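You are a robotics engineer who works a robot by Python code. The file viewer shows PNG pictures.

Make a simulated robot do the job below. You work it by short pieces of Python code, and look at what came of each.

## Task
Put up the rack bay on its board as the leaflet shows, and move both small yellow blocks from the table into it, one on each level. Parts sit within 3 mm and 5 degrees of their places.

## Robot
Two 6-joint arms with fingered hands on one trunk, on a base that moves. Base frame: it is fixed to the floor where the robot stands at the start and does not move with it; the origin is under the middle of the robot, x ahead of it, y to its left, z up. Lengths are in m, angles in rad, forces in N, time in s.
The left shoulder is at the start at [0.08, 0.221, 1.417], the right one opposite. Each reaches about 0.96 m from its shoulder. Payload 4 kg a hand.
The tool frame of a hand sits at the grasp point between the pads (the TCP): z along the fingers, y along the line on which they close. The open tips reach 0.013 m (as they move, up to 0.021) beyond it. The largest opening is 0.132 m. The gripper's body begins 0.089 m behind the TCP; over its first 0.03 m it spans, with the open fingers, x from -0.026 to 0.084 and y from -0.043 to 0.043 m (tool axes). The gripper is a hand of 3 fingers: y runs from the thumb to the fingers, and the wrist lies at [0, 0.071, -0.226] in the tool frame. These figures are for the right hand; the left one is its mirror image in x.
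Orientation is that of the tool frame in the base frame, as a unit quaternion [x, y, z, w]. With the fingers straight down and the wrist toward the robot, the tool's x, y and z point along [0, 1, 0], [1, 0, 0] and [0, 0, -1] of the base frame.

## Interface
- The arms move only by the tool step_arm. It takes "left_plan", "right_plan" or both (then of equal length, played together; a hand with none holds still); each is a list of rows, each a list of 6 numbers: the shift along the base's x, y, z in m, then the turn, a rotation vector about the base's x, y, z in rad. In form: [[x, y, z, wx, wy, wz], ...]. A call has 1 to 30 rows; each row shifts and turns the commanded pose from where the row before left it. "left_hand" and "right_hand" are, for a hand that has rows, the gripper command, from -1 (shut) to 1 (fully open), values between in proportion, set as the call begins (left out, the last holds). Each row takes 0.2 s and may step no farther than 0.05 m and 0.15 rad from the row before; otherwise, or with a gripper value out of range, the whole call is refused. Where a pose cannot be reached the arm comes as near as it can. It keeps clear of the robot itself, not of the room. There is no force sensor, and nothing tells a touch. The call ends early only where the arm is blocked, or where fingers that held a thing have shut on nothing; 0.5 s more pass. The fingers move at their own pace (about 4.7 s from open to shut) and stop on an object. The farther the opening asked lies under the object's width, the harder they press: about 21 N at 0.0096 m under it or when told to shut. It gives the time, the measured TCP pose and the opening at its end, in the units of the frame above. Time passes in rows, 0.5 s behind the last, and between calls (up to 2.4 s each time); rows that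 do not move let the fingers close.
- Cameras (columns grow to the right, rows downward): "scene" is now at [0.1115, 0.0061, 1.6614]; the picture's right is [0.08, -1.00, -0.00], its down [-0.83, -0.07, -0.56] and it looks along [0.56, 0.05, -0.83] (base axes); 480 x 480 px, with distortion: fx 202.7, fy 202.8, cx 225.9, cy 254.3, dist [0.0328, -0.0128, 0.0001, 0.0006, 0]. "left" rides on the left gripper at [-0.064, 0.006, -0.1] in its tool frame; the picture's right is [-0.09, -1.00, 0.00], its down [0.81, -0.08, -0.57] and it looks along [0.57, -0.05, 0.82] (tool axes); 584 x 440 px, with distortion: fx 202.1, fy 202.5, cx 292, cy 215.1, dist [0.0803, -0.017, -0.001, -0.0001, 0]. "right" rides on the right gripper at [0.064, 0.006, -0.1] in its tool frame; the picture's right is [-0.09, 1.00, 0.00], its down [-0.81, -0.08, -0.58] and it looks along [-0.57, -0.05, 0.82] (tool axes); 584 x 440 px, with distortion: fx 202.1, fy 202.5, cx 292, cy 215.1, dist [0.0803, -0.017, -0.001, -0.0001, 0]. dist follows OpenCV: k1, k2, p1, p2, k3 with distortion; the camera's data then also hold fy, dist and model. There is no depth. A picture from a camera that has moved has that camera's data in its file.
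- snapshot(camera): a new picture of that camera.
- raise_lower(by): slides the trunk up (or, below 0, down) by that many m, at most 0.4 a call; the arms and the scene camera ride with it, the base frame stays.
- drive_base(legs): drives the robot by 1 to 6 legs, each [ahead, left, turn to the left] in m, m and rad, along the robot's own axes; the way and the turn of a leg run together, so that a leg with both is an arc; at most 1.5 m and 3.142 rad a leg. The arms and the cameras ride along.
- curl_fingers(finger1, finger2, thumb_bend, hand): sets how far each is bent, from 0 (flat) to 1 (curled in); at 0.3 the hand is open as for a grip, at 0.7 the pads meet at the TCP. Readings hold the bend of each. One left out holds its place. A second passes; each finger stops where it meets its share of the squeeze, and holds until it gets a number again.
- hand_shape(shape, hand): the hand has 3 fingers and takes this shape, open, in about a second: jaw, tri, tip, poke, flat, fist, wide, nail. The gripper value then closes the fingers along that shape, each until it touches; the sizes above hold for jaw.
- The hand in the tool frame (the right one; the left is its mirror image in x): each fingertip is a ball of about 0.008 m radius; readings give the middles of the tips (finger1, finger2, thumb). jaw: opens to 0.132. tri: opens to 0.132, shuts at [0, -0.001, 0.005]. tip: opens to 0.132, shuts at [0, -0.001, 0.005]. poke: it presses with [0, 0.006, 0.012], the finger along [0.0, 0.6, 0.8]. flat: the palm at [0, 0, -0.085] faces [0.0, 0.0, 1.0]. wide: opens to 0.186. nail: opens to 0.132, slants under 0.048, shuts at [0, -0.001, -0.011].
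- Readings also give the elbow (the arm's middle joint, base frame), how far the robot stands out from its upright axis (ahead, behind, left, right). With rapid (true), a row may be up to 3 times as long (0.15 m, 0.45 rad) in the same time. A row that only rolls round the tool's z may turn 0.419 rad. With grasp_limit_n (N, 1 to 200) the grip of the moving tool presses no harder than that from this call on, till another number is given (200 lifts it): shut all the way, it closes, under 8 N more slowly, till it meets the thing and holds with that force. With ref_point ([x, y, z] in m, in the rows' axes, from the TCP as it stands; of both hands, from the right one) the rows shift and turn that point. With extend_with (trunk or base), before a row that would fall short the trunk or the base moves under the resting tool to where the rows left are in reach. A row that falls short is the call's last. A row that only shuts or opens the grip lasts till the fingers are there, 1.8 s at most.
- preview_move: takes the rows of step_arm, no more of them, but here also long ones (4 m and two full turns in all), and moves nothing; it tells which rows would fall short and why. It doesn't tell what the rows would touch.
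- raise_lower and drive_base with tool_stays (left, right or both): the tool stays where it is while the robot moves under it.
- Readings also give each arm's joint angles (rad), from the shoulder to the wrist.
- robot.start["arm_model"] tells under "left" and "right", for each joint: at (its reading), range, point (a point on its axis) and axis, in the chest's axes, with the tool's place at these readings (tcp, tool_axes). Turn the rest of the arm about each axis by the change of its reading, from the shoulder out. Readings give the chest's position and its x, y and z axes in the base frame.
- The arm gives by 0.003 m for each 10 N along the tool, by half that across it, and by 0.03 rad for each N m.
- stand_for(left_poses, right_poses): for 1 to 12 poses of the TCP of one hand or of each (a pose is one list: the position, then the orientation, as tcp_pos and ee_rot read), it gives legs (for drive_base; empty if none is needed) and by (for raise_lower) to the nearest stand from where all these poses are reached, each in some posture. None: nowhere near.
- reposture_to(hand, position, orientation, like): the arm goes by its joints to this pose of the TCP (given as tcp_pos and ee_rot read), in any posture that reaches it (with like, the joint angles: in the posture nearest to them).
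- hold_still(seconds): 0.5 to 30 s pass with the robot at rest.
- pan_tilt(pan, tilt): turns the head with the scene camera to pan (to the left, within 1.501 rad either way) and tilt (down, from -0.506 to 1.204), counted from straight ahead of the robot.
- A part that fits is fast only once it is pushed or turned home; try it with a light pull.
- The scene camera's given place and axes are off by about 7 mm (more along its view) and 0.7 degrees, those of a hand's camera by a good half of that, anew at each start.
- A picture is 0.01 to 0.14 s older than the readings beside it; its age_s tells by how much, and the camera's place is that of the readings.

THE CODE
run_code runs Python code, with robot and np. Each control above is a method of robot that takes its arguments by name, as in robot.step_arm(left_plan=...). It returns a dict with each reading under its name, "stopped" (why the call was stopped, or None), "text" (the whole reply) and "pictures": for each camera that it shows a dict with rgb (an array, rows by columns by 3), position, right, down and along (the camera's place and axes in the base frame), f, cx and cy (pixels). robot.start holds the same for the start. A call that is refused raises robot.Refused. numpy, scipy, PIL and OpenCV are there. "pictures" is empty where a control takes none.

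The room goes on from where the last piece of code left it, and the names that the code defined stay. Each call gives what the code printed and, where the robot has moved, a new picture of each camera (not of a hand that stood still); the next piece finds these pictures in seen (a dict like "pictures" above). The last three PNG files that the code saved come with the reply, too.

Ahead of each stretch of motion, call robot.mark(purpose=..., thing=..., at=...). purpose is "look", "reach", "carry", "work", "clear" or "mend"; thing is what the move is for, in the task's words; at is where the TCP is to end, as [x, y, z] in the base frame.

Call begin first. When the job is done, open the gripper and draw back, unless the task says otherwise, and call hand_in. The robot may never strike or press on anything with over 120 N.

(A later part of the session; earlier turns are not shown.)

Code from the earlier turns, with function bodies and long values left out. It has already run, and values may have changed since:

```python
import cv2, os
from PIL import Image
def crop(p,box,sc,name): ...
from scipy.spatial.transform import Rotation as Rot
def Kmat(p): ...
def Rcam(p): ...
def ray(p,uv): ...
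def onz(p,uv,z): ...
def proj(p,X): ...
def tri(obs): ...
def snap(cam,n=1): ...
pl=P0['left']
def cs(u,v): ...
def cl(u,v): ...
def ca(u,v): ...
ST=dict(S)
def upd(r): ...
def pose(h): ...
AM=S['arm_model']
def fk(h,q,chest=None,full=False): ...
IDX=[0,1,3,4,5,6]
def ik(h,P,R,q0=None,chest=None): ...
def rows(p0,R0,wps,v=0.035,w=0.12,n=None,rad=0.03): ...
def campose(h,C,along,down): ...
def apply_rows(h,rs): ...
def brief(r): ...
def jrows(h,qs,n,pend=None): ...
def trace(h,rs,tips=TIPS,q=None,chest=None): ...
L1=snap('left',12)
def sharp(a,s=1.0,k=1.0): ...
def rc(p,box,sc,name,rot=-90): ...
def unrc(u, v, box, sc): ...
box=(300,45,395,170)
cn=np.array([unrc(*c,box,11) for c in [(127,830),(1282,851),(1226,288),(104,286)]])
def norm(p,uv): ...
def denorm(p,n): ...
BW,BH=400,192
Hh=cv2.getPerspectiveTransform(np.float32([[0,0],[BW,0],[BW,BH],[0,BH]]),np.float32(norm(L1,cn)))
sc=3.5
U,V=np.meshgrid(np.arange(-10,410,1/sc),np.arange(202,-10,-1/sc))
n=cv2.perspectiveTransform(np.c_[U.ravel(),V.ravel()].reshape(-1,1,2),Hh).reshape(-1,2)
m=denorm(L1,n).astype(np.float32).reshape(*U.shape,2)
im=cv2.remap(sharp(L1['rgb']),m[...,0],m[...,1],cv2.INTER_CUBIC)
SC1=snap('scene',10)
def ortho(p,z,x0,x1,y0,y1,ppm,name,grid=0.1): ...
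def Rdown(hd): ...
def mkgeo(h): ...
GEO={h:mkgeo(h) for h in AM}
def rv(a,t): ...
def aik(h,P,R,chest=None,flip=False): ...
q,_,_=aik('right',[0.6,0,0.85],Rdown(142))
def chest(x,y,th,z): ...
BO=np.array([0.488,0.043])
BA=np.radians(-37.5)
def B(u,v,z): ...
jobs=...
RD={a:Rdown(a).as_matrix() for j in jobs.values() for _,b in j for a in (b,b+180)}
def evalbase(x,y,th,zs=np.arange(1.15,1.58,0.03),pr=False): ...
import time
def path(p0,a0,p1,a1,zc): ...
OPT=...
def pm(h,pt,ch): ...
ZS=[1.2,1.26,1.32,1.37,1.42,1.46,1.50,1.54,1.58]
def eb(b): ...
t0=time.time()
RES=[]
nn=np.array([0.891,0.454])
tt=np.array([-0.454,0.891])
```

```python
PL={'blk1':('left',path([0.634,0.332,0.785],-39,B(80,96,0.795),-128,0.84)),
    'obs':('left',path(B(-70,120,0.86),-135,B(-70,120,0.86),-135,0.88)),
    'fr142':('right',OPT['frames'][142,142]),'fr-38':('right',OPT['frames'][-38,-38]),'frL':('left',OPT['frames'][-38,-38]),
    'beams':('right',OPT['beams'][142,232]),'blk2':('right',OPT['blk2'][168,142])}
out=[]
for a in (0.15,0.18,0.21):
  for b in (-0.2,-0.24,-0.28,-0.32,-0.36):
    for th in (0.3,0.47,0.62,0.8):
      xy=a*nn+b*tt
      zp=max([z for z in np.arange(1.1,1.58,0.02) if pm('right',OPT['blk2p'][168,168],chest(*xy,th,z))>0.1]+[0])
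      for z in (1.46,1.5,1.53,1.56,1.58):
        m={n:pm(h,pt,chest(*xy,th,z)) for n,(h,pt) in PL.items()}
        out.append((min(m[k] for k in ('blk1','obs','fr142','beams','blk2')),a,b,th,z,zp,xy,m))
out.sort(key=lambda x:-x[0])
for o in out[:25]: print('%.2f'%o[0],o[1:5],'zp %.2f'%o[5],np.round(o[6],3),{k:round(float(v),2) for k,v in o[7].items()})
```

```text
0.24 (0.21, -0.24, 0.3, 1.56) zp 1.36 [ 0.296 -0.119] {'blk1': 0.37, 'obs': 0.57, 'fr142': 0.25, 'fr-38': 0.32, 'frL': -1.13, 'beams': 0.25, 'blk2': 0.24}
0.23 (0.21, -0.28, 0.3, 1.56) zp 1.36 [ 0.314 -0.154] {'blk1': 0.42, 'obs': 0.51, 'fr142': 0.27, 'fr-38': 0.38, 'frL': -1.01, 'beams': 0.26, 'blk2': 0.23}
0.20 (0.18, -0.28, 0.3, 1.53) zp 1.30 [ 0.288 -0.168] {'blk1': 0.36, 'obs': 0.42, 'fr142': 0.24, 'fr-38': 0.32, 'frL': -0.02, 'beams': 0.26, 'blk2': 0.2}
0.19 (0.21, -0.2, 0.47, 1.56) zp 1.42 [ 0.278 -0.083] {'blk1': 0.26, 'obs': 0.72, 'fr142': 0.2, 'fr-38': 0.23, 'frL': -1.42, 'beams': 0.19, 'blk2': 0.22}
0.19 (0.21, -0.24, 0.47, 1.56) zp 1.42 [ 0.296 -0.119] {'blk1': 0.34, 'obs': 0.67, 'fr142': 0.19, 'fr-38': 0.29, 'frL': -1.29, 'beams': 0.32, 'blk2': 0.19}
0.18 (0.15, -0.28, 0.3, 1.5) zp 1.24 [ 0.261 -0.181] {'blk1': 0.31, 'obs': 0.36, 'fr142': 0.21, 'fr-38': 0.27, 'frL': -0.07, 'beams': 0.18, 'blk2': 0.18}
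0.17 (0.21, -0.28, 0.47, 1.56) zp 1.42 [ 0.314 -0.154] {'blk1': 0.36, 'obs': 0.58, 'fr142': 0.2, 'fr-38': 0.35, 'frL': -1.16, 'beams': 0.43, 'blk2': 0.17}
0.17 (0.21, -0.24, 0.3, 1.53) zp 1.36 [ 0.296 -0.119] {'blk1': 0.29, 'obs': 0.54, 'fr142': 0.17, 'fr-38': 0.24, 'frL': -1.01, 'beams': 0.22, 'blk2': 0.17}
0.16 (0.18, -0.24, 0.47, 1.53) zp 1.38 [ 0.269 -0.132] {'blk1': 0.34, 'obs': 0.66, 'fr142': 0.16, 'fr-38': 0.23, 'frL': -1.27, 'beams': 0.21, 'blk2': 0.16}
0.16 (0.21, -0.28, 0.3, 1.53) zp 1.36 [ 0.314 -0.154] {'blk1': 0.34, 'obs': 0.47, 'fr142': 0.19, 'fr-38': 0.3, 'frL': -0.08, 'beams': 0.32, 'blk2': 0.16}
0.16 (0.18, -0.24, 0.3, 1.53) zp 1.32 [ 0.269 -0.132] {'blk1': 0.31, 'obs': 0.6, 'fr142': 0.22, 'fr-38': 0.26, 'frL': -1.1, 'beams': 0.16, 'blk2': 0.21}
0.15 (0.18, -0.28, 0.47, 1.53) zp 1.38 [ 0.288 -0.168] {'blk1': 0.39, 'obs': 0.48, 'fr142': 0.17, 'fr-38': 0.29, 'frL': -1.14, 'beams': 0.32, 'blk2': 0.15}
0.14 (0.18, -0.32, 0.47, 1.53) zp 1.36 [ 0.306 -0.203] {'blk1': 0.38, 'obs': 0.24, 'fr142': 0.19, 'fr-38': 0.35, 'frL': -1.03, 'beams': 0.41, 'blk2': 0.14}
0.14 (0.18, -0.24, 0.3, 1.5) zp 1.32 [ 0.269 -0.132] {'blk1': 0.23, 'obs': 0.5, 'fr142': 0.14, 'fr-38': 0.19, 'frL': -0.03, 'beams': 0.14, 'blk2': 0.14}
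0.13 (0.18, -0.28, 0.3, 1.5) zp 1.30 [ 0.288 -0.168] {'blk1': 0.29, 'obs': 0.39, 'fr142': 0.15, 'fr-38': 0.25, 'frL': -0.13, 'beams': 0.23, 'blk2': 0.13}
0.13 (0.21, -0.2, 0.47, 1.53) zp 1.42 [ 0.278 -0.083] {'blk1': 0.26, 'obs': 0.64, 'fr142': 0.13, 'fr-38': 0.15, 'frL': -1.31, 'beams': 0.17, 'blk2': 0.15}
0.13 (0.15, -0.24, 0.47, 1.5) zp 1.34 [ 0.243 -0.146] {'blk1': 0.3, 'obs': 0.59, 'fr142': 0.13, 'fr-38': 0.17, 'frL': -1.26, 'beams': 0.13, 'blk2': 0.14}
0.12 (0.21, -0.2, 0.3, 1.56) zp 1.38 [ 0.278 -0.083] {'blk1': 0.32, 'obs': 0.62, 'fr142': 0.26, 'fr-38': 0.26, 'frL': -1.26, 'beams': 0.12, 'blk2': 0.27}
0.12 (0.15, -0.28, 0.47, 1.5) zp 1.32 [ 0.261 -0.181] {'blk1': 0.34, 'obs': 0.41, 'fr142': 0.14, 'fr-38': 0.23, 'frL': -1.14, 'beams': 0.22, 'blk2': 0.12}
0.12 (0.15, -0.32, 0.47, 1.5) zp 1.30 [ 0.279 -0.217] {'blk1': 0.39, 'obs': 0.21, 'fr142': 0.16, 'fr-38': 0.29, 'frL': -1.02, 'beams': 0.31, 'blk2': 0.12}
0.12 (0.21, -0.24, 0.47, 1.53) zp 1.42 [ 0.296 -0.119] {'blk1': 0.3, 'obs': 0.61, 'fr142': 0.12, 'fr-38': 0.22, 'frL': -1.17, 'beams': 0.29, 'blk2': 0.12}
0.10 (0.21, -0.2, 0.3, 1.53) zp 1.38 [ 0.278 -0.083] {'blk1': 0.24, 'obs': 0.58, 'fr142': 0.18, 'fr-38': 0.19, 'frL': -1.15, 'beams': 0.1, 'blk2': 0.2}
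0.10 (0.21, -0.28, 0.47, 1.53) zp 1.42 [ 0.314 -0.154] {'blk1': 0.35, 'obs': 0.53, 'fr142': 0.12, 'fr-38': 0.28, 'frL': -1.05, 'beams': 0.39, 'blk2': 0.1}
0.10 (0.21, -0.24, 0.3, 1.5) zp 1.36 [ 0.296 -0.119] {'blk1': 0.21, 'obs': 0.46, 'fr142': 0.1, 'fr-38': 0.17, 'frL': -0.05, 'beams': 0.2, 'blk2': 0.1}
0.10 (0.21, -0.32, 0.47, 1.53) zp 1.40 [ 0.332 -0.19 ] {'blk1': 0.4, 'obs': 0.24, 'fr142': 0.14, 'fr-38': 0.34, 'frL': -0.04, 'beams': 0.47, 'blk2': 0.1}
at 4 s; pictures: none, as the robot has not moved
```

```python
GX,GY,GT=0.305,-0.145,0.36
robot.mark(purpose='reach',thing='small yellow block (near one)',at=[0.634,0.332,0.92])
r=upd(robot.raise_lower(by=0.133,tool_stays='left')); brief(r)
CMD={h:pose(h) for h in AM}
bx,by_,bt=ST['robot x, y, heading']
Rz=Rot.from_rotvec([0,0,-(GT-bt)])
def pre(P,R): return Rz.apply(np.array(P)-[GX,GY,0])+[bx,by_,0],Rz*R
tl=pre([0.628,0.322,0.92],Rdown(-39)); tr=pre(B(385,85,0.94),Rdown(142.5))
ql=aik('left',*tl); qr=aik('right',*tr); print(tl[0],ql,tr[0],qr)
n=17
pl_=rows(*CMD['left'],[tl],n=n); pr_=jrows('right',[ST['right_joint angles'],qr[0]],n)
trace('left',pl_); trace('right',pr_)
print(robot.preview_move(left_plan=pl_,right_plan=pr_)['text'])
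```

```text
t 6.8 stopped: the arm was blocked (the scanner: something stands in the trunk's way); the commanded pose is now the measured one
left [0.6897, 0.2673, 0.9597] [0.566, 0.604, 0.338, 0.448] w 0.132 q [0.178, 0.134, 0.0, 1.491, 0.262, -1.178, -0.225]
right [0.599, -0.2205, 0.8796] [0.707, 0.707, -0.001, -0.002] w 0.1317 q [0.0, 0.682, 0.0, 0.639, 0.0, -2.019, 0.0]
chest [0.0044, 0.0011, 1.4952] base [-0.0054, 0.0004, -0.001]
[0.4617 0.3232 0.92  ] (array([ 0.0961,  0.1026,  0.    ,  1.6344, -0.6878, -1.9747, -1.3402]), np.float64(0.03238604357582764), np.float64(1.1263671518799314)) [ 0.5074 -0.1707  0.94  ] (array([-0.2718,  0.0695,  0.    ,  1.7323, -0.6646, -1.5717, -1.9348]), np.float64(0.4354691428869315), np.float64(1.1239921674010946))
[0.683 0.269 0.958] step 0.007 0.049 [ 0.19  0.14  1.49  0.25 -1.22 -0.26] e0.000 [[0.718, 0.288, 1.022], [0.655, 0.261, 0.889]]
[0.668 0.273 0.956] step 0.015 0.099 [ 0.2   0.14  1.52  0.21 -1.32 -0.32] e0.000 [[0.709, 0.286, 1.018], [0.636, 0.27, 0.888]]
[0.654 0.276 0.953] step 0.015 0.099 [ 0.21  0.14  1.55  0.17 -1.41 -0.38] e0.000 [[0.699, 0.284, 1.013], [0.618, 0.279, 0.888]]
[0.64  0.28  0.951] step 0.015 0.099 [ 0.22  0.14  1.57  0.13 -1.5  -0.45] e0.000 [[0.689, 0.282, 1.008], [0.6, 0.287, 0.888]]
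[0.626 0.283 0.949] step 0.015 0.099 [ 0.23  0.14  1.59  0.08 -1.57 -0.51] e0.000 [[0.678, 0.279, 1.002], [0.583, 0.296, 0.888]]
[0.611 0.287 0.946] step 0.015 0.099 [ 0.23  0.14  1.61  0.03 -1.64 -0.58] e0.000 [[0.666, 0.277, 0.996], [0.566, 0.305, 0.889]]
[0.597 0.29  0.944] step 0.015 0.099 [ 0.23  0.15  1.62 -0.03 -1.71 -0.65] e0.000 [[0.654, 0.275, 0.99], [0.55, 0.314, 0.891]]
[0.583 0.294 0.941] step 0.015 0.099 [ 0.22  0.15  1.63 -0.09 -1.77 -0.72] e0.000 [[0.642, 0.273, 0.983], [0.534, 0.323, 0.893]]
[0.569 0.297 0.939] step 0.015 0.099 [ 0.21  0.15  1.64 -0.15 -1.82 -0.79] e0.000 [[0.629, 0.271, 0.975], [0.519, 0.332, 0.895]]
[0.554 0.3   0.936] step 0.015 0.099 [ 0.2   0.15  1.64 -0.22 -1.86 -0.87] e0.000 [[0.615, 0.269, 0.968], [0.504, 0.34, 0.897]]
[0.54  0.304 0.934] step 0.015 0.099 [ 0.19  0.15  1.64 -0.28 -1.89 -0.94] e0.000 [[0.6, 0.267, 0.96], [0.49, 0.349, 0.9]]
[0.526 0.307 0.931] step 0.015 0.099 [ 0.18  0.14  1.64 -0.36 -1.92 -1.02] e0.000 [[0.585, 0.266, 0.952], [0.477, 0.357, 0.902]]
[0.512 0.311 0.929] step 0.015 0.099 [ 0.16  0.14  1.64 -0.43 -1.95 -1.09] e0.000 [[0.569, 0.265, 0.944], [0.464, 0.364, 0.905]]
[0.497 0.314 0.926] step 0.015 0.099 [ 0.15  0.13  1.64 -0.5  -1.96 -1.17] e0.000 [[0.553, 0.265, 0.936], [0.452, 0.372, 0.908]]
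[0.483 0.318 0.924] step 0.015 0.099 [ 0.13  0.12  1.64 -0.58 -1.97 -1.24] e0.000 [[0.536, 0.265, 0.927], [0.44, 0.378, 0.911]]
[0.469 0.321 0.921] step 0.015 0.099 [ 0.11  0.11  1.64 -0.65 -1.97 -1.31] e0.000 [[0.518, 0.265, 0.919], [0.429, 0.385, 0.915]]
[0.462 0.323 0.92 ] step 0.007 0.049 [ 0.1   0.1   1.63 -0.69 -1.97 -1.34] e0.000 [[0.509, 0.265, 0.915], [0.424, 0.388, 0.916]]
[ 0.602 -0.215  0.878] step 0.006 0.069 [-0.01  0.69  0.62 -0.02 -1.98 -0.06] e0.000 [[0.675, -0.199, 0.875], [0.527, -0.22, 0.872]]
[ 0.607 -0.205  0.875] step 0.011 0.139 [-0.02  0.64  0.7  -0.06 -1.96 -0.18] e0.000 [[0.677, -0.18, 0.876], [0.533, -0.219, 0.865]]
[ 0.609 -0.195  0.873] step 0.010 0.139 [-0.04  0.6   0.78 -0.1  -1.94 -0.3 ] e0.000 [[0.676, -0.161, 0.879], [0.539, -0.218, 0.859]]
[ 0.61  -0.186  0.873] step 0.010 0.139 [-0.06  0.56  0.85 -0.14 -1.91 -0.42] e0.000 [[0.671, -0.143, 0.882], [0.544, -0.217, 0.855]]
[ 0.609 -0.177  0.873] step 0.009 0.140 [-0.07  0.52  0.92 -0.19 -1.89 -0.54] e0.000 [[0.663, -0.127, 0.886], [0.548, -0.216, 0.853]]
[ 0.605 -0.169  0.875] step 0.009 0.140 [-0.09  0.48  1.   -0.23 -1.86 -0.67] e0.000 [[0.652, -0.112, 0.89], [0.551, -0.215, 0.852]]
[ 0.601 -0.161  0.877] step 0.009 0.140 [-0.11  0.44  1.07 -0.27 -1.83 -0.79] e0.000 [[0.639, -0.099, 0.893], [0.554, -0.215, 0.853]]
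[ 0.594 -0.155  0.88 ] step 0.009 0.140 [-0.13  0.4   1.14 -0.31 -1.81 -0.91] e0.000 [[0.623, -0.088, 0.897], [0.556, -0.215, 0.855]]
[ 0.586 -0.151  0.884] step 0.010 0.140 [-0.14  0.36  1.21 -0.35 -1.78 -1.03] e0.000 [[0.606, -0.08, 0.901], [0.557, -0.215, 0.859]]
[ 0.577 -0.148  0.889] step 0.010 0.139 [-0.16  0.32  1.28 -0.39 -1.75 -1.15] e0.000 [[0.587, -0.075, 0.904], [0.558, -0.216, 0.864]]
[ 0.568 -0.147  0.894] step 0.011 0.139 [-0.18  0.28  1.35 -0.44 -1.72 -1.27] e0.000 [[0.567, -0.073, 0.907], [0.557, -0.218, 0.871]]
[ 0.557 -0.147  0.9  ] step 0.012 0.139 [-0.19  0.24  1.42 -0.48 -1.7  -1.39] e0.000 [[0.546, -0.074, 0.911], [0.557, -0.219, 0.879]]
[ 0.546 -0.15   0.907] step 0.013 0.138 [-0.21  0.21  1.49 -0.52 -1.67 -1.51] e0.000 [[0.525, -0.078, 0.915], [0.556, -0.222, 0.889]]
[ 0.535 -0.154  0.915] step 0.014 0.138 [-0.23  0.17  1.56 -0.56 -1.64 -1.63] e0.000 [[0.505, -0.085, 0.919], [0.554, -0.225, 0.9]]
[ 0.524 -0.159  0.924] step 0.015 0.137 [-0.25  0.13  1.63 -0.6  -1.61 -1.75] e0.000 [[0.486, -0.095, 0.924], [0.551, -0.229, 0.913]]
[ 0.513 -0.167  0.934] step 0.017 0.137 [-0.26  0.09  1.7  -0.64 -1.59 -1.87] e0.000 [[0.467, -0.107, 0.931], [0.549, -0.233, 0.928]]
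[ 0.507 -0.171  0.94 ] step 0.009 0.068 [-0.27  0.07  1.73 -0.66 -1.57 -1.93] e0.000 [[0.458, -0.115, 0.935], [0.547, -0.235, 0.936]]
every row is in reach
left fingertips at the last pose, as now bent (base frame): [[0.489, 0.252, 0.915], [0.51, 0.264, 0.915], [0.424, 0.387, 0.916]]
right fingertips at the last pose, as now bent (base frame): [[0.458, -0.115, 0.937], [0.478, -0.102, 0.937], [0.547, -0.235, 0.937]]
at 7 s; pictures: scene, right
```

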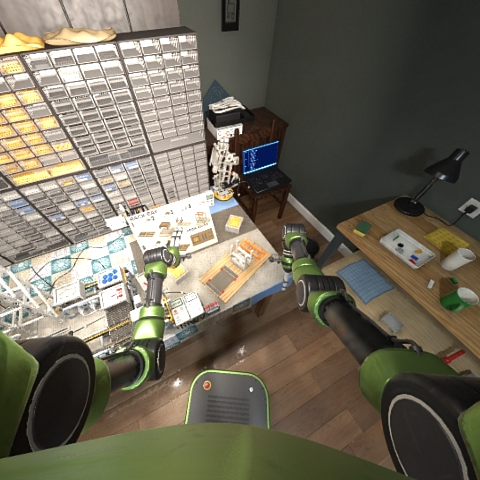

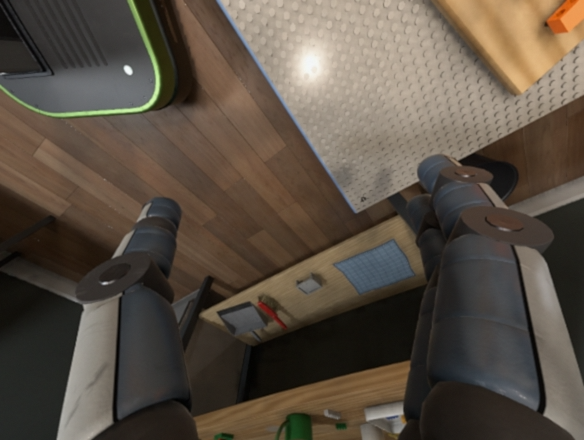

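```python
print(r['text'])
SC2=snap('scene',6); R1=snap('right',6)
robot.mark(purpose='look',thing='room above the table',at=list(ST['left_tcp_pos']))
r=upd(robot.pan_tilt(pan=0.082,tilt=-0.4)); brief(r)
SC3=snap('scene',6); crop(SC3,(0,0,480,480),2,'a.png'); print(SC3['position'],SC3['along'])
```

```text
time_s: 6.8
left_tcp_pos: [0.6897, 0.2673, 0.9597]
left_ee_rot: [0.566, 0.604, 0.338, 0.448]
left_gripper_width: 0.132
left_shape: jaw
left_bend: [0.3, 0.3, 0.3]
left_fingertips: [[-0.0117, 0.0739, 0.0056], [0.0116, 0.074, 0.0043], [-0.0004, -0.0744, 0.0041]]
left_joint angles: [0.178, 0.134, 0.0, 1.491, 0.262, -1.178, -0.225]
left_elbow: [0.1688, 0.2372, 1.1291]
right_tcp_pos: [0.599, -0.2205, 0.8796]
right_ee_rot: [0.707, 0.707, -0.001, -0.002]
right_gripper_width: 0.1317
right_shape: jaw
right_bend: [0.3, 0.3, 0.3]
right_fingertips: [[0.0115, 0.0737, 0.0048], [-0.0123, 0.0737, 0.0044], [-0.0001, -0.0747, 0.004]]
right_joint angles: [0.0, 0.682, 0.0, 0.639, 0.0, -2.019, 0.0]
right_elbow: [0.3457, -0.2178, 1.227]
trunk travel left (down, up): [-0.748, 0.092]
robot x, y, heading: [-0.0054, 0.0004, -0.001]
stands out: [0.733, 0.29, 0.351, 0.292]
chest position: [0.0044, 0.0011, 1.4952]
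chest axes: [[1.0, 0.0, -0.0029], [0.0, 1.0, -0.0002], [0.0029, 0.0002, 1.0]]
head pan, tilt: [0.082, 0.974]
stopped: the arm was blocked (the scanner: something stands in the trunk's way); the commanded pose is now the measured one
t 8.7 stopped: None
left [0.6898, 0.2674, 0.9598] [0.566, 0.604, 0.338, 0.448] w 0.132 q [0.178, 0.134, 0.0, 1.491, 0.262, -1.178, -0.225]
right [0.5992, -0.2205, 0.8798] [0.707, 0.707, -0.001, -0.002] w 0.1317 q [0.0, 0.682, 0.0, 0.641, 0.0, -2.019, 0.0]
chest [0.0046, 0.0011, 1.4952] base [-0.0054, 0.0004, -0.001]
[0.116  0.0068 1.8681] [0.9195 0.075  0.386 ]
at 9 s; pictures: scene, a.png
```

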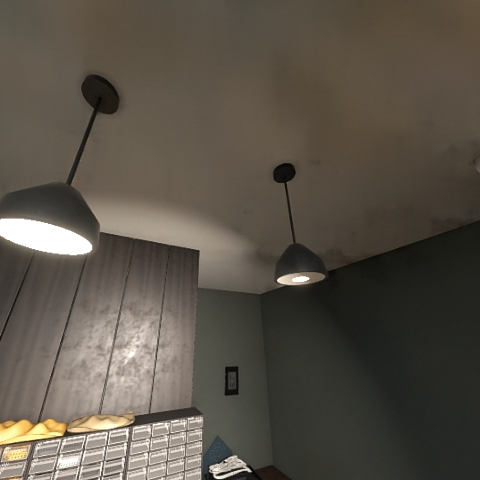

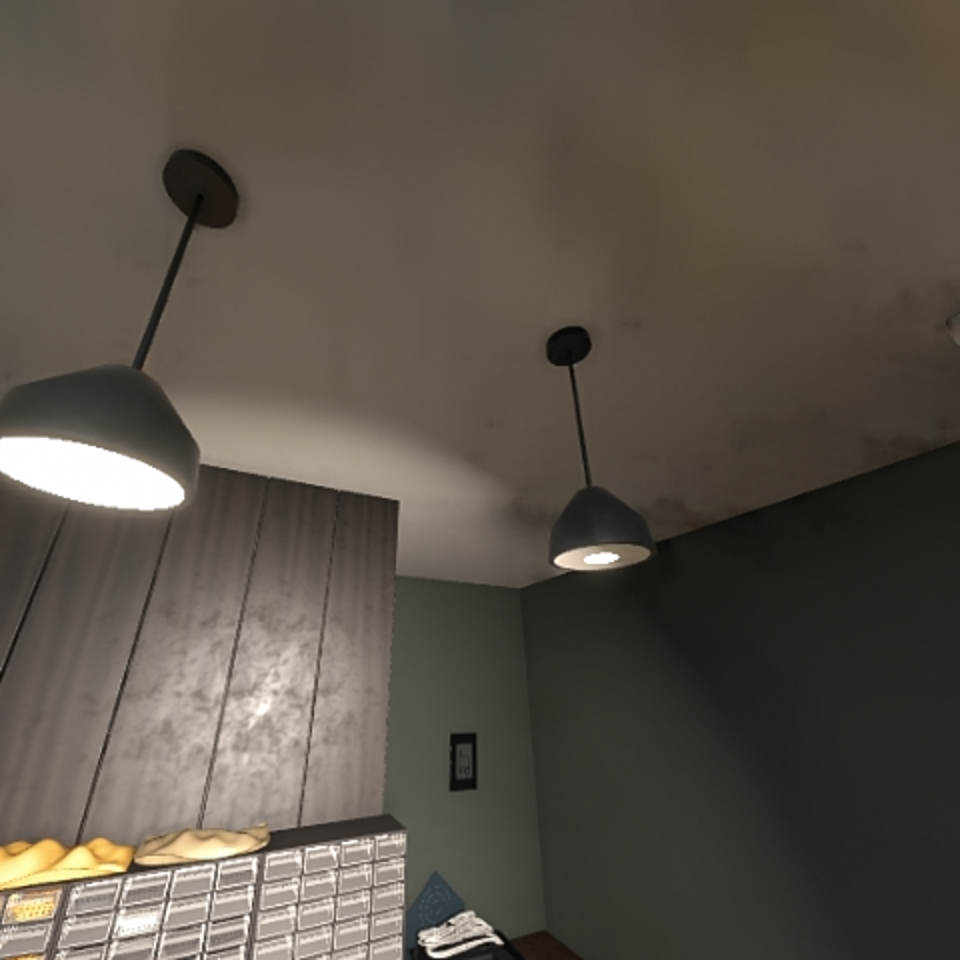

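```python
for n_,top,bot in [('L',(100,94),(46,236)),('R',(284,172),(300,278))]:
    T=onz(SC3,[top],2.43)[0]; d=ray(SC3,[bot])[0]; s=np.linalg.norm(T[:2]-SC3['position'][:2])/np.linalg.norm(d[:2]); print(n_,T,SC3['position']+s*d)
robot.mark(purpose='look',thing='board',at=list(ST['left_tcp_pos']))
r=upd(robot.pan_tilt(pan=0.05,tilt=1.1))
tl=pre([0.655,0.30,0.92],Rot.from_rotvec(0.12*np.array([0.777,-0.629,0]))*Rdown(-39)); tr=pre(B(385,85,0.94),Rdown(142.5))
ql=aik('left',*tl); qr=aik('right',*tr); print(tl[0],ql,tr[0],qr)
n=17
pl_=rows(*CMD['left'],[tl],n=n); pr_=jrows('right',[ST['right_joint angles'],qr[0]],n)
t=robot.preview_move(left_plan=pl_,right_plan=pr_)['text']; print(t)
if 'fall short' not in t:
    robot.mark(purpose='reach',thing='small yellow block (near one)',at=[0.655,0.30,0.92])
    r=upd(robot.step_arm(left_plan=pl_,right_plan=pr_)); apply_rows('left',pl_); apply_rows('right',pr_); brief(r)
    L2=snap('left',4); R2=snap('right',4); SC4=snap('scene',4); ST2=dict(ST)
```

```text
L [0.4074 0.3427 2.43  ] [0.4067 0.3434 2.0352]
R [ 0.7002 -0.1572  2.43  ] [ 0.6994 -0.1598  2.0317]
[0.4792 0.2931 0.92  ] (array([-0.0081,  0.0812,  0.    ,  1.6554, -0.7022, -1.9526, -1.1887]), np.float64(0.05455500362461696), np.float64(1.1248930354771967)) [ 0.5074 -0.1707  0.94  ] (array([-0.2719,  0.069 ,  0.    ,  1.7326, -0.6646, -1.5716, -1.9346]), np.float64(0.4355409406503308), np.float64(1.1240634420466304))
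every row is in reach
left fingertips at the last pose, as now bent (base frame): [[0.506, 0.222, 0.914], [0.526, 0.234, 0.917], [0.441, 0.357, 0.916]]
right fingertips at the last pose, as now bent (base frame): [[0.458, -0.115, 0.937], [0.478, -0.102, 0.937], [0.547, -0.235, 0.937]]
t 15.3 stopped: None
left [0.4787, 0.291, 0.9201] [0.964, 0.259, 0.059, -0.015] w 0.132 q [-0.009, 0.07, 0.0, 1.674, -0.703, -1.951, -1.192]
right [0.5091, -0.171, 0.9427] [-0.274, 0.962, 0.004, 0.002] w 0.1317 q [-0.271, 0.065, 0.0, 1.749, -0.658, -1.576, -1.939]
chest [0.0032, -0.0001, 1.4949] base [-0.0054, 0.0004, -0.001]
at 15 s; pictures: scene, right, left
```

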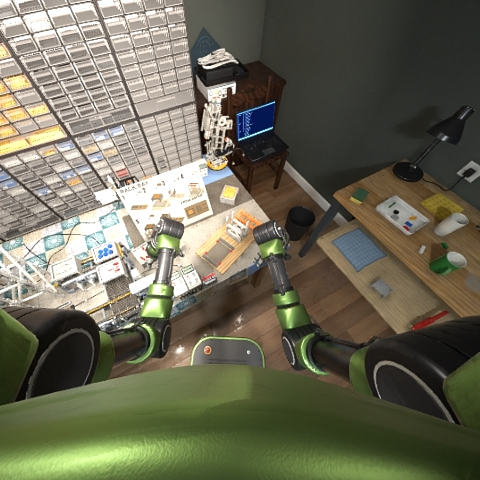

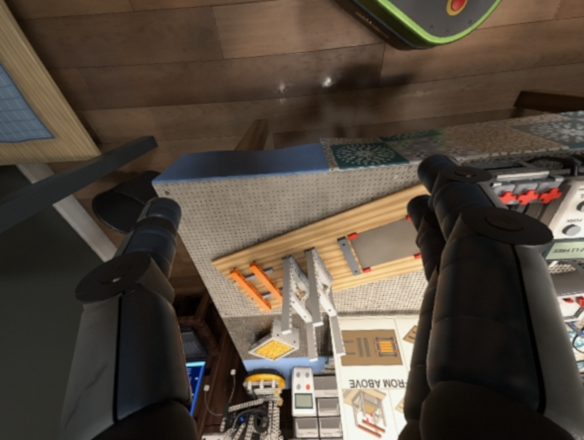

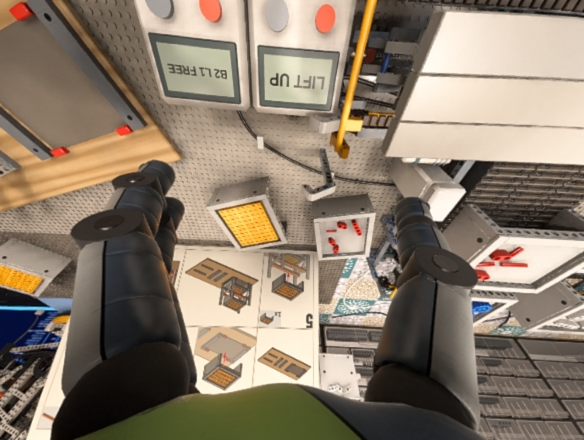

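```python
def zoom(p,box,sc,name,pts=None,lines=None,sh=0.7,step=10,gain=1.0,save=True):
    a=sharp(p['rgb'],1.0,sh) if sh else p['rgb']
    if gain!=1: a=(255*(a/255.)**(1/gain)).astype(np.uint8)
    im=Image.fromarray(a).crop(box); im=np.array(im.resize((int(im.width*sc),int(im.height*sc)),Image.BICUBIC))
    T=lambda uv:(np.array(uv)-box[:2]+.5)*sc-.5
    for u in range(int(np.ceil(box[0]/step))*step,box[2],step):
        x=int(round(T([u,0])[0])); cv2.line(im,(x,0),(x,8),(0,255,255)); cv2.putText(im,str(u),(x-13,20),0,.4,(0,255,255))
        for v in range(int(np.ceil(box[1]/step))*step,box[3],step): cv2.circle(im,(x,int(round(T([0,v])[1]))),1,(0,255,255),-1)
    for v in range(int(np.ceil(box[1]/step))*step,box[3],step):
        y=int(round(T([0,v])[1])); cv2.line(im,(0,y),(8,y),(0,255,255)); cv2.putText(im,str(v),(10,y+4),0,.4,(0,255,255))
    if lines is not None:
        for a_,b_ in lines:
            X=np.linspace(a_,b_,12); c=(X-p['position'])@Rcam(p); ok=(c[:,2]>0.005)&(np.hypot(c[:,0],c[:,1])<1.9*c[:,2])
            if ok.sum()>1: cv2.polylines(im,[np.round(T(proj(p,X[ok]))*16).astype(np.int32)],False,(0,255,0),1,cv2.LINE_AA,4)
    if pts is not None:
        for uv in proj(p,pts): cv2.drawMarker(im,tuple(np.round(np.clip(T(uv),-1e4,1e4)).astype(int).tolist()),(255,0,255),0,9)
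    if save: Image.fromarray(im).save(name)
    return im
zoom(R2,(200,180,430,375),6,'a.png')
zoom(L2,(0,0,300,260),4.5,'b.png',step=20)
zoom(SC1,(185,195,285,305),10,'c.png');
```

```text
at 15 s; pictures: a.png, b.png, c.png
```

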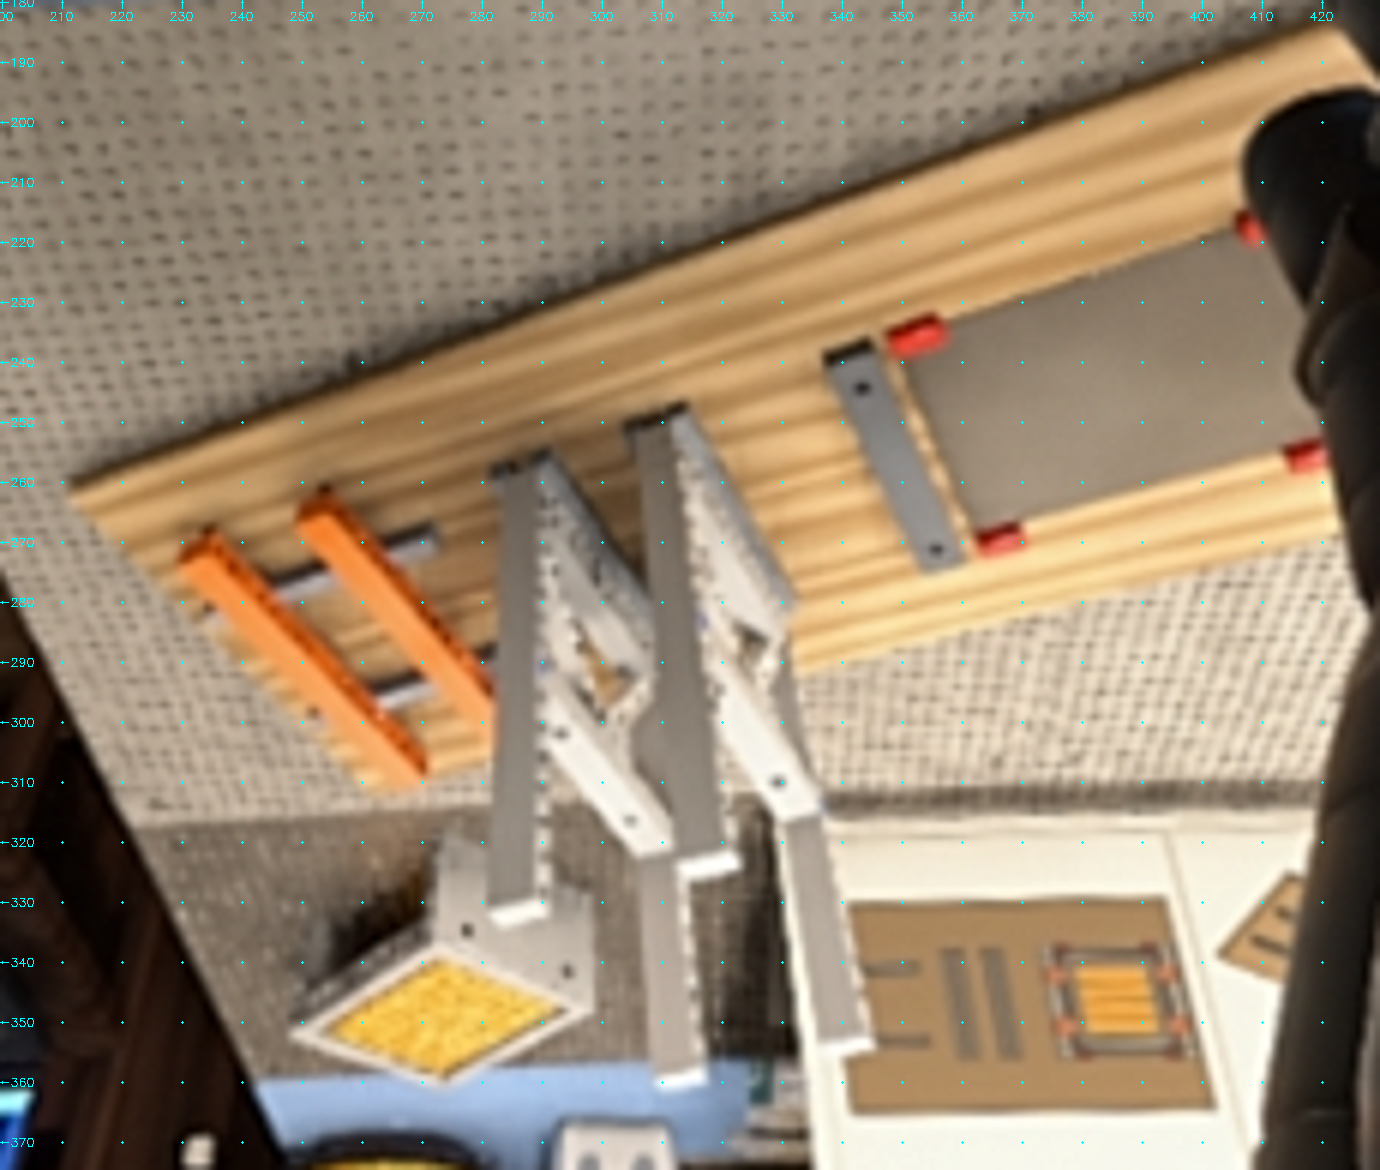

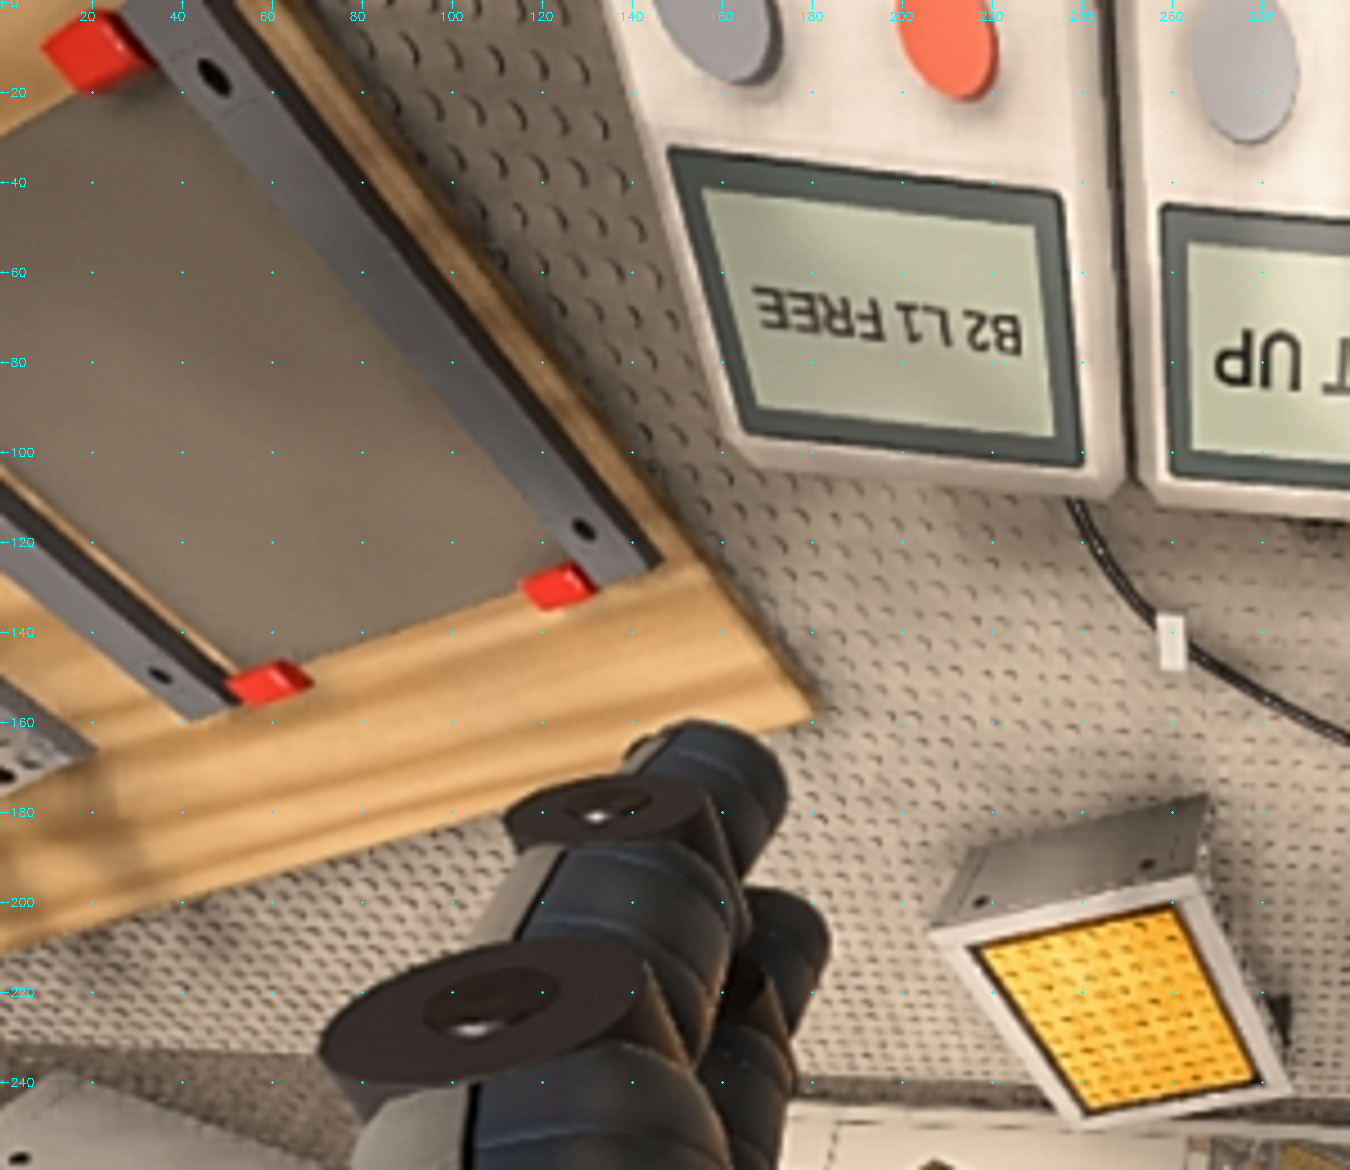

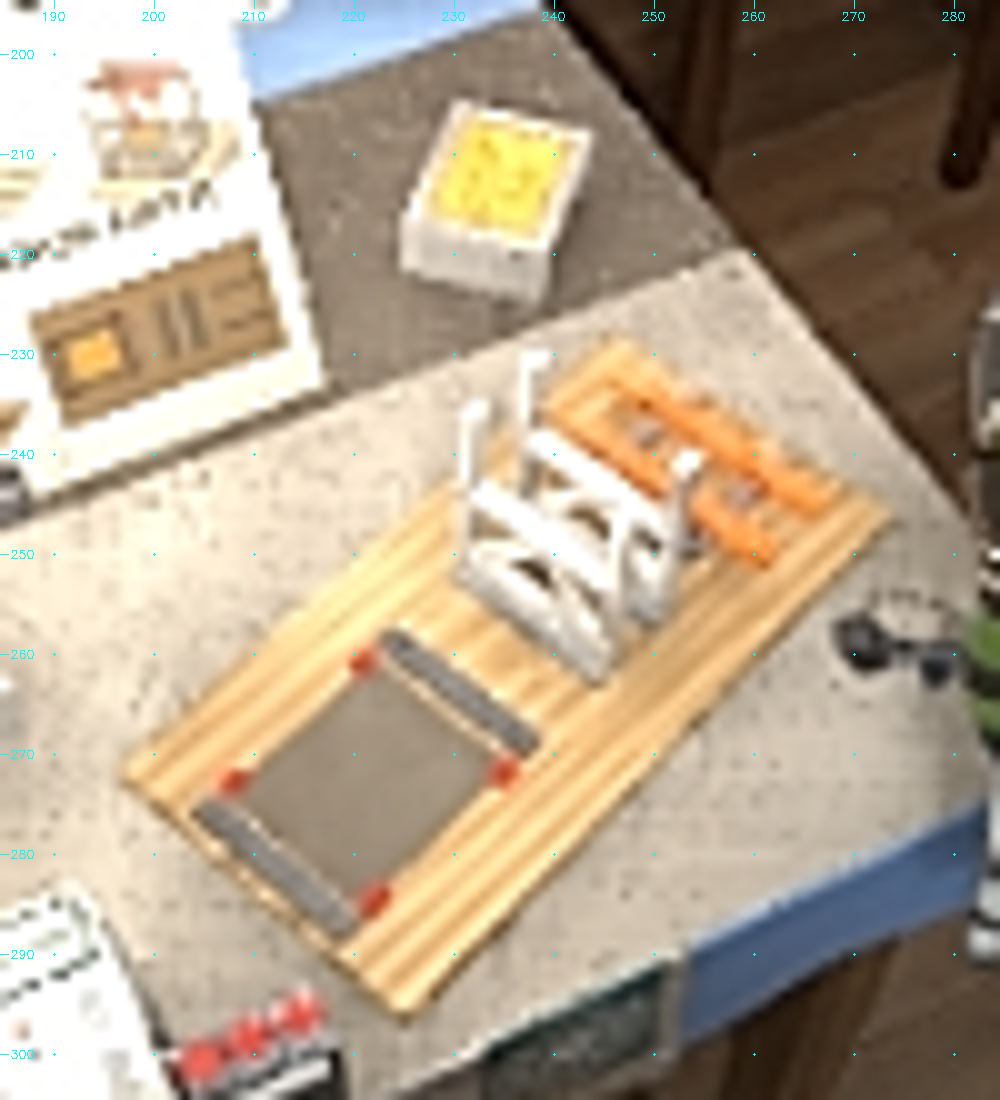

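```python
def Z(box,sc): return lambda u,v:(box[0]+(u+.5)/sc-.5,box[1]+(v+.5)/sc-.5)
zr=Z((200,180),6); zl=Z((0,0),4.5); zs=Z((185,195),10)
tops=[tri([(R2,zr(*a)),(SC1,zs(*b))]) for a,b in [((520,912),(686,463)),((680,1080),(535,362)),((845,1046),(472,412))]]
for t in tops: print('post',t)
print('hole R far',tri([(R2,zr(936,549)),(L2,zl(159,675))]))
print('hole L far',tri([(pl,cl(753,96)),(L2,zl(584,529))]))
for a,b in [((520,520),(930,932)),((705,640),(1195,877)),((545,735),(1293,1093))]: print('blk',tri([(pl,cl(*a)),(L2,zl(*b))]))
for a,b in [((552,450),(970,850)),((693,552),(1209,793))]: print('blk foot',tri([(pl,cl(*a)),(L2,zl(*b))]))
print('corner',tri([(pl,cl(625,322)),(L2,zl(815,715))]))
if max(t[0][2] for t in tops)<0.90:
    th=GT-bt; Vm=np.array([[np.sin(th),-(1-np.cos(th))],[1-np.cos(th),np.sin(th)]])/th
    leg=np.linalg.solve(Vm,[GX-bx,GY-by_]); print(leg)
    robot.mark(purpose='reach',thing='small yellow block (near one)',at=[0.655,0.30,0.92])
    r=upd(robot.drive_base(legs=[[float(leg[0]),float(leg[1]),float(th)]])); print(r['text'])
    CMD={h:pose(h) for h in AM}
```

```text
post (array([ 0.7101, -0.0756,  0.9028]), [array([ 1.5, -1.2]), array([ 0.4, -0.4])])
post (array([ 0.7666, -0.0016,  0.9036]), [array([ 1.4, -1.4]), array([ 0.4, -0.4])])
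post (array([0.7336, 0.0276, 0.9023]), [array([ 1.2, -1.3]), array([ 0.3, -0.4])])
hole R far (array([0.6891, 0.0656, 0.7693]), [array([-0.1,  0.4]), array([ 0.3, -0.7])])
hole L far (array([0.5835, 0.1464, 0.7685]), [array([-0.6,  1.1]), array([-0.4, -0.3])])
blk (array([0.6376, 0.2556, 0.7908]), [array([-0.4,  0.4]), array([-0. , -0.3])])
blk (array([0.5685, 0.3104, 0.793 ]), [array([-0.8,  1. ]), array([-0.1, -0.8])])
blk (array([0.6328, 0.3893, 0.7931]), [array([-0.4,  0.5]), array([ 0. , -0.3])])
blk foot (array([0.6345, 0.2547, 0.75  ]), [array([-0.7,  0.7]), array([-0.1, -0.6])])
blk foot (array([0.569 , 0.31  , 0.7457]), [array([-0.8,  1. ]), array([-0.2, -0.9])])
corner (array([0.6089, 0.2005, 0.757 ]), [array([-0.9,  1.3]), array([-0.5, -0.8])])
at 15 s; pictures: none, as the robot has not moved
```

```python
robot.mark(purpose='reach',thing='small yellow block (near one)',at=[0.655,0.30,0.98])
r=upd(robot.raise_lower(by=0.07)); brief(r); CMD={h:pose(h) for h in AM}
L3=snap('left',4); R3=snap('right',4); ST3=dict(ST)
```

```text
t 16.6 stopped: the arm was blocked (the scanner: something stands in the trunk's way); the commanded pose is now the measured one
left [0.4791, 0.2933, 0.9327] [0.964, 0.259, 0.059, -0.015] w 0.132 q [-0.009, 0.068, 0.0, 1.676, -0.703, -1.95, -1.194]
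right [0.5079, -0.1705, 0.9531] [-0.274, 0.962, 0.003, 0.001] w 0.1317 q [-0.271, 0.061, 0.0, 1.751, -0.658, -1.578, -1.939]
chest [0.0031, 0.0004, 1.5069] base [-0.0054, 0.0004, -0.001]
at 17 s; pictures: scene, right, left
```

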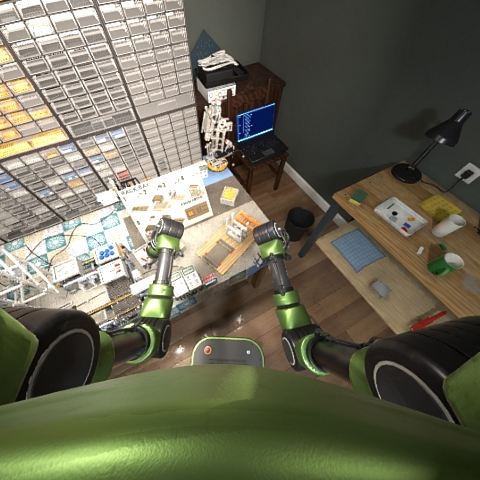

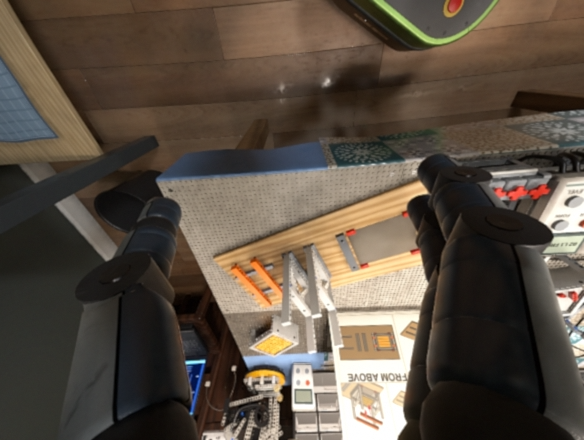

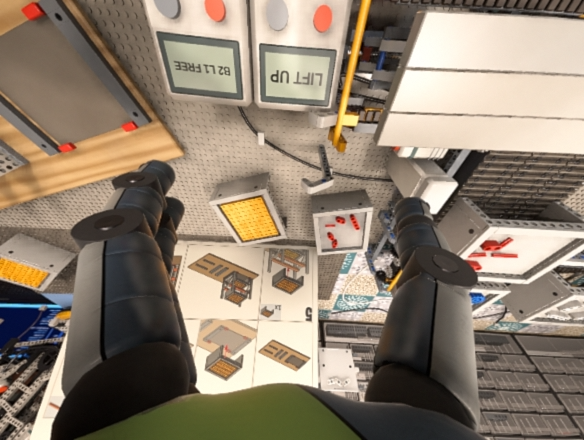

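```python
th=GT-bt; Vm=np.array([[np.sin(th),-(1-np.cos(th))],[1-np.cos(th),np.sin(th)]])/th
leg=np.linalg.solve(Vm,[GX-bx,GY-by_]); print(leg)
robot.mark(purpose='reach',thing='small yellow block (near one)',at=[0.655,0.30,0.933])
r=upd(robot.drive_base(legs=[[float(leg[0]),float(leg[1]),float(th)]])); print(r['text'])
CMD={h:pose(h) for h in AM}
L4=snap('left',4); R4=snap('right',4); SC5=snap('scene',4); ST4=dict(ST)
```

```text
[ 0.2808 -0.1998]
time_s: 18.2
left_tcp_pos: [0.4791, 0.2933, 0.9328]
left_ee_rot: [0.964, 0.259, 0.059, -0.015]
left_gripper_width: 0.132
left_shape: jaw
left_bend: [0.3, 0.3, 0.3]
left_fingertips: [[-0.0117, 0.0739, 0.0056], [0.0116, 0.074, 0.0043], [-0.0004, -0.0744, 0.0041]]
left_joint angles: [-0.009, 0.068, 0.0, 1.676, -0.703, -1.951, -1.194]
left_elbow: [0.1473, 0.2182, 1.1356]
right_tcp_pos: [0.5079, -0.1705, 0.9532]
right_ee_rot: [-0.274, 0.962, 0.003, 0.001]
right_gripper_width: 0.1317
right_shape: jaw
right_bend: [0.3, 0.3, 0.3]
right_fingertips: [[0.0115, 0.0737, 0.0048], [-0.0123, 0.0737, 0.0044], [-0.0001, -0.0747, 0.004]]
right_joint angles: [-0.271, 0.061, 0.0, 1.752, -0.658, -1.578, -1.939]
right_elbow: [0.1398, -0.2043, 1.1347]
trunk travel left (down, up): [-0.759, 0.081]
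robot x, y, heading: [-0.0054, 0.0004, -0.001]
stands out: [0.56, 0.29, 0.373, 0.309]
chest position: [0.0032, 0.0004, 1.507]
chest axes: [[1.0, 0.0, -0.002], [0.0, 1.0, -0.0002], [0.002, 0.0002, 1.0]]
head pan, tilt: [0.049, 1.1]
stopped in leg 1: the robot was blocked (the scanner: something stands in the base's way); the commanded pose is now the measured one
at 18 s; pictures: scene
```

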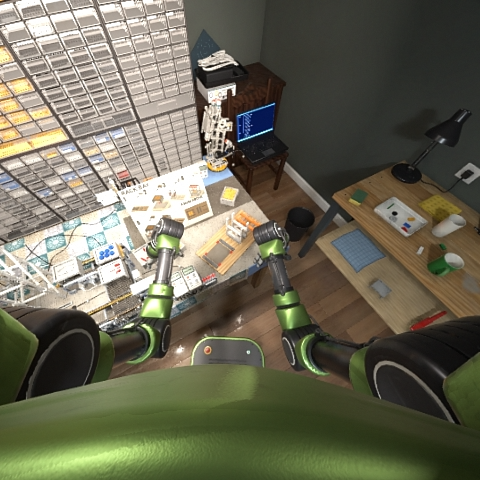

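```python
def lamp(p,uv,zf):
    F=onz(p,[uv],zf)[0]; C=p['position']; return C[:2]+(F[:2]-C[:2])*(1+(2.04-zf)/(C[2]-zf))
for p,uv,zf in [(SC1,(176,382),0),(SC1,(242,349),0),(SC1,(189,362),0),(R2,(283,87),0),(R2,(328,82),0),(R2,(315,93),0),(R1,(311,63),.748),(pl,(333,176),.748)]: print(uv,lamp(p,uv,zf))
zoom(SC5,(90,200,260,340),7,'a.png')
zoom(L4,(0,0,584,440),2.4,'b.png',step=40)
zoom(SC5,(0,280,480,480),3,'c.png',step=40,gain=1.8);
```

```text
(176, 382) [0.1849 0.7813]
(242, 349) [ 0.7254 -0.2118]
(189, 362) [0.4662 0.633 ]
(283, 87) [ 0.6745 -0.191 ]
(328, 82) [0.3797 0.2913]
(315, 93) [0.5483 0.2037]
(311, 63) [ 0.7155 -0.149 ]
(333, 176) [0.2339 0.7759]
at 18 s; pictures: a.png, b.png, c.png
```

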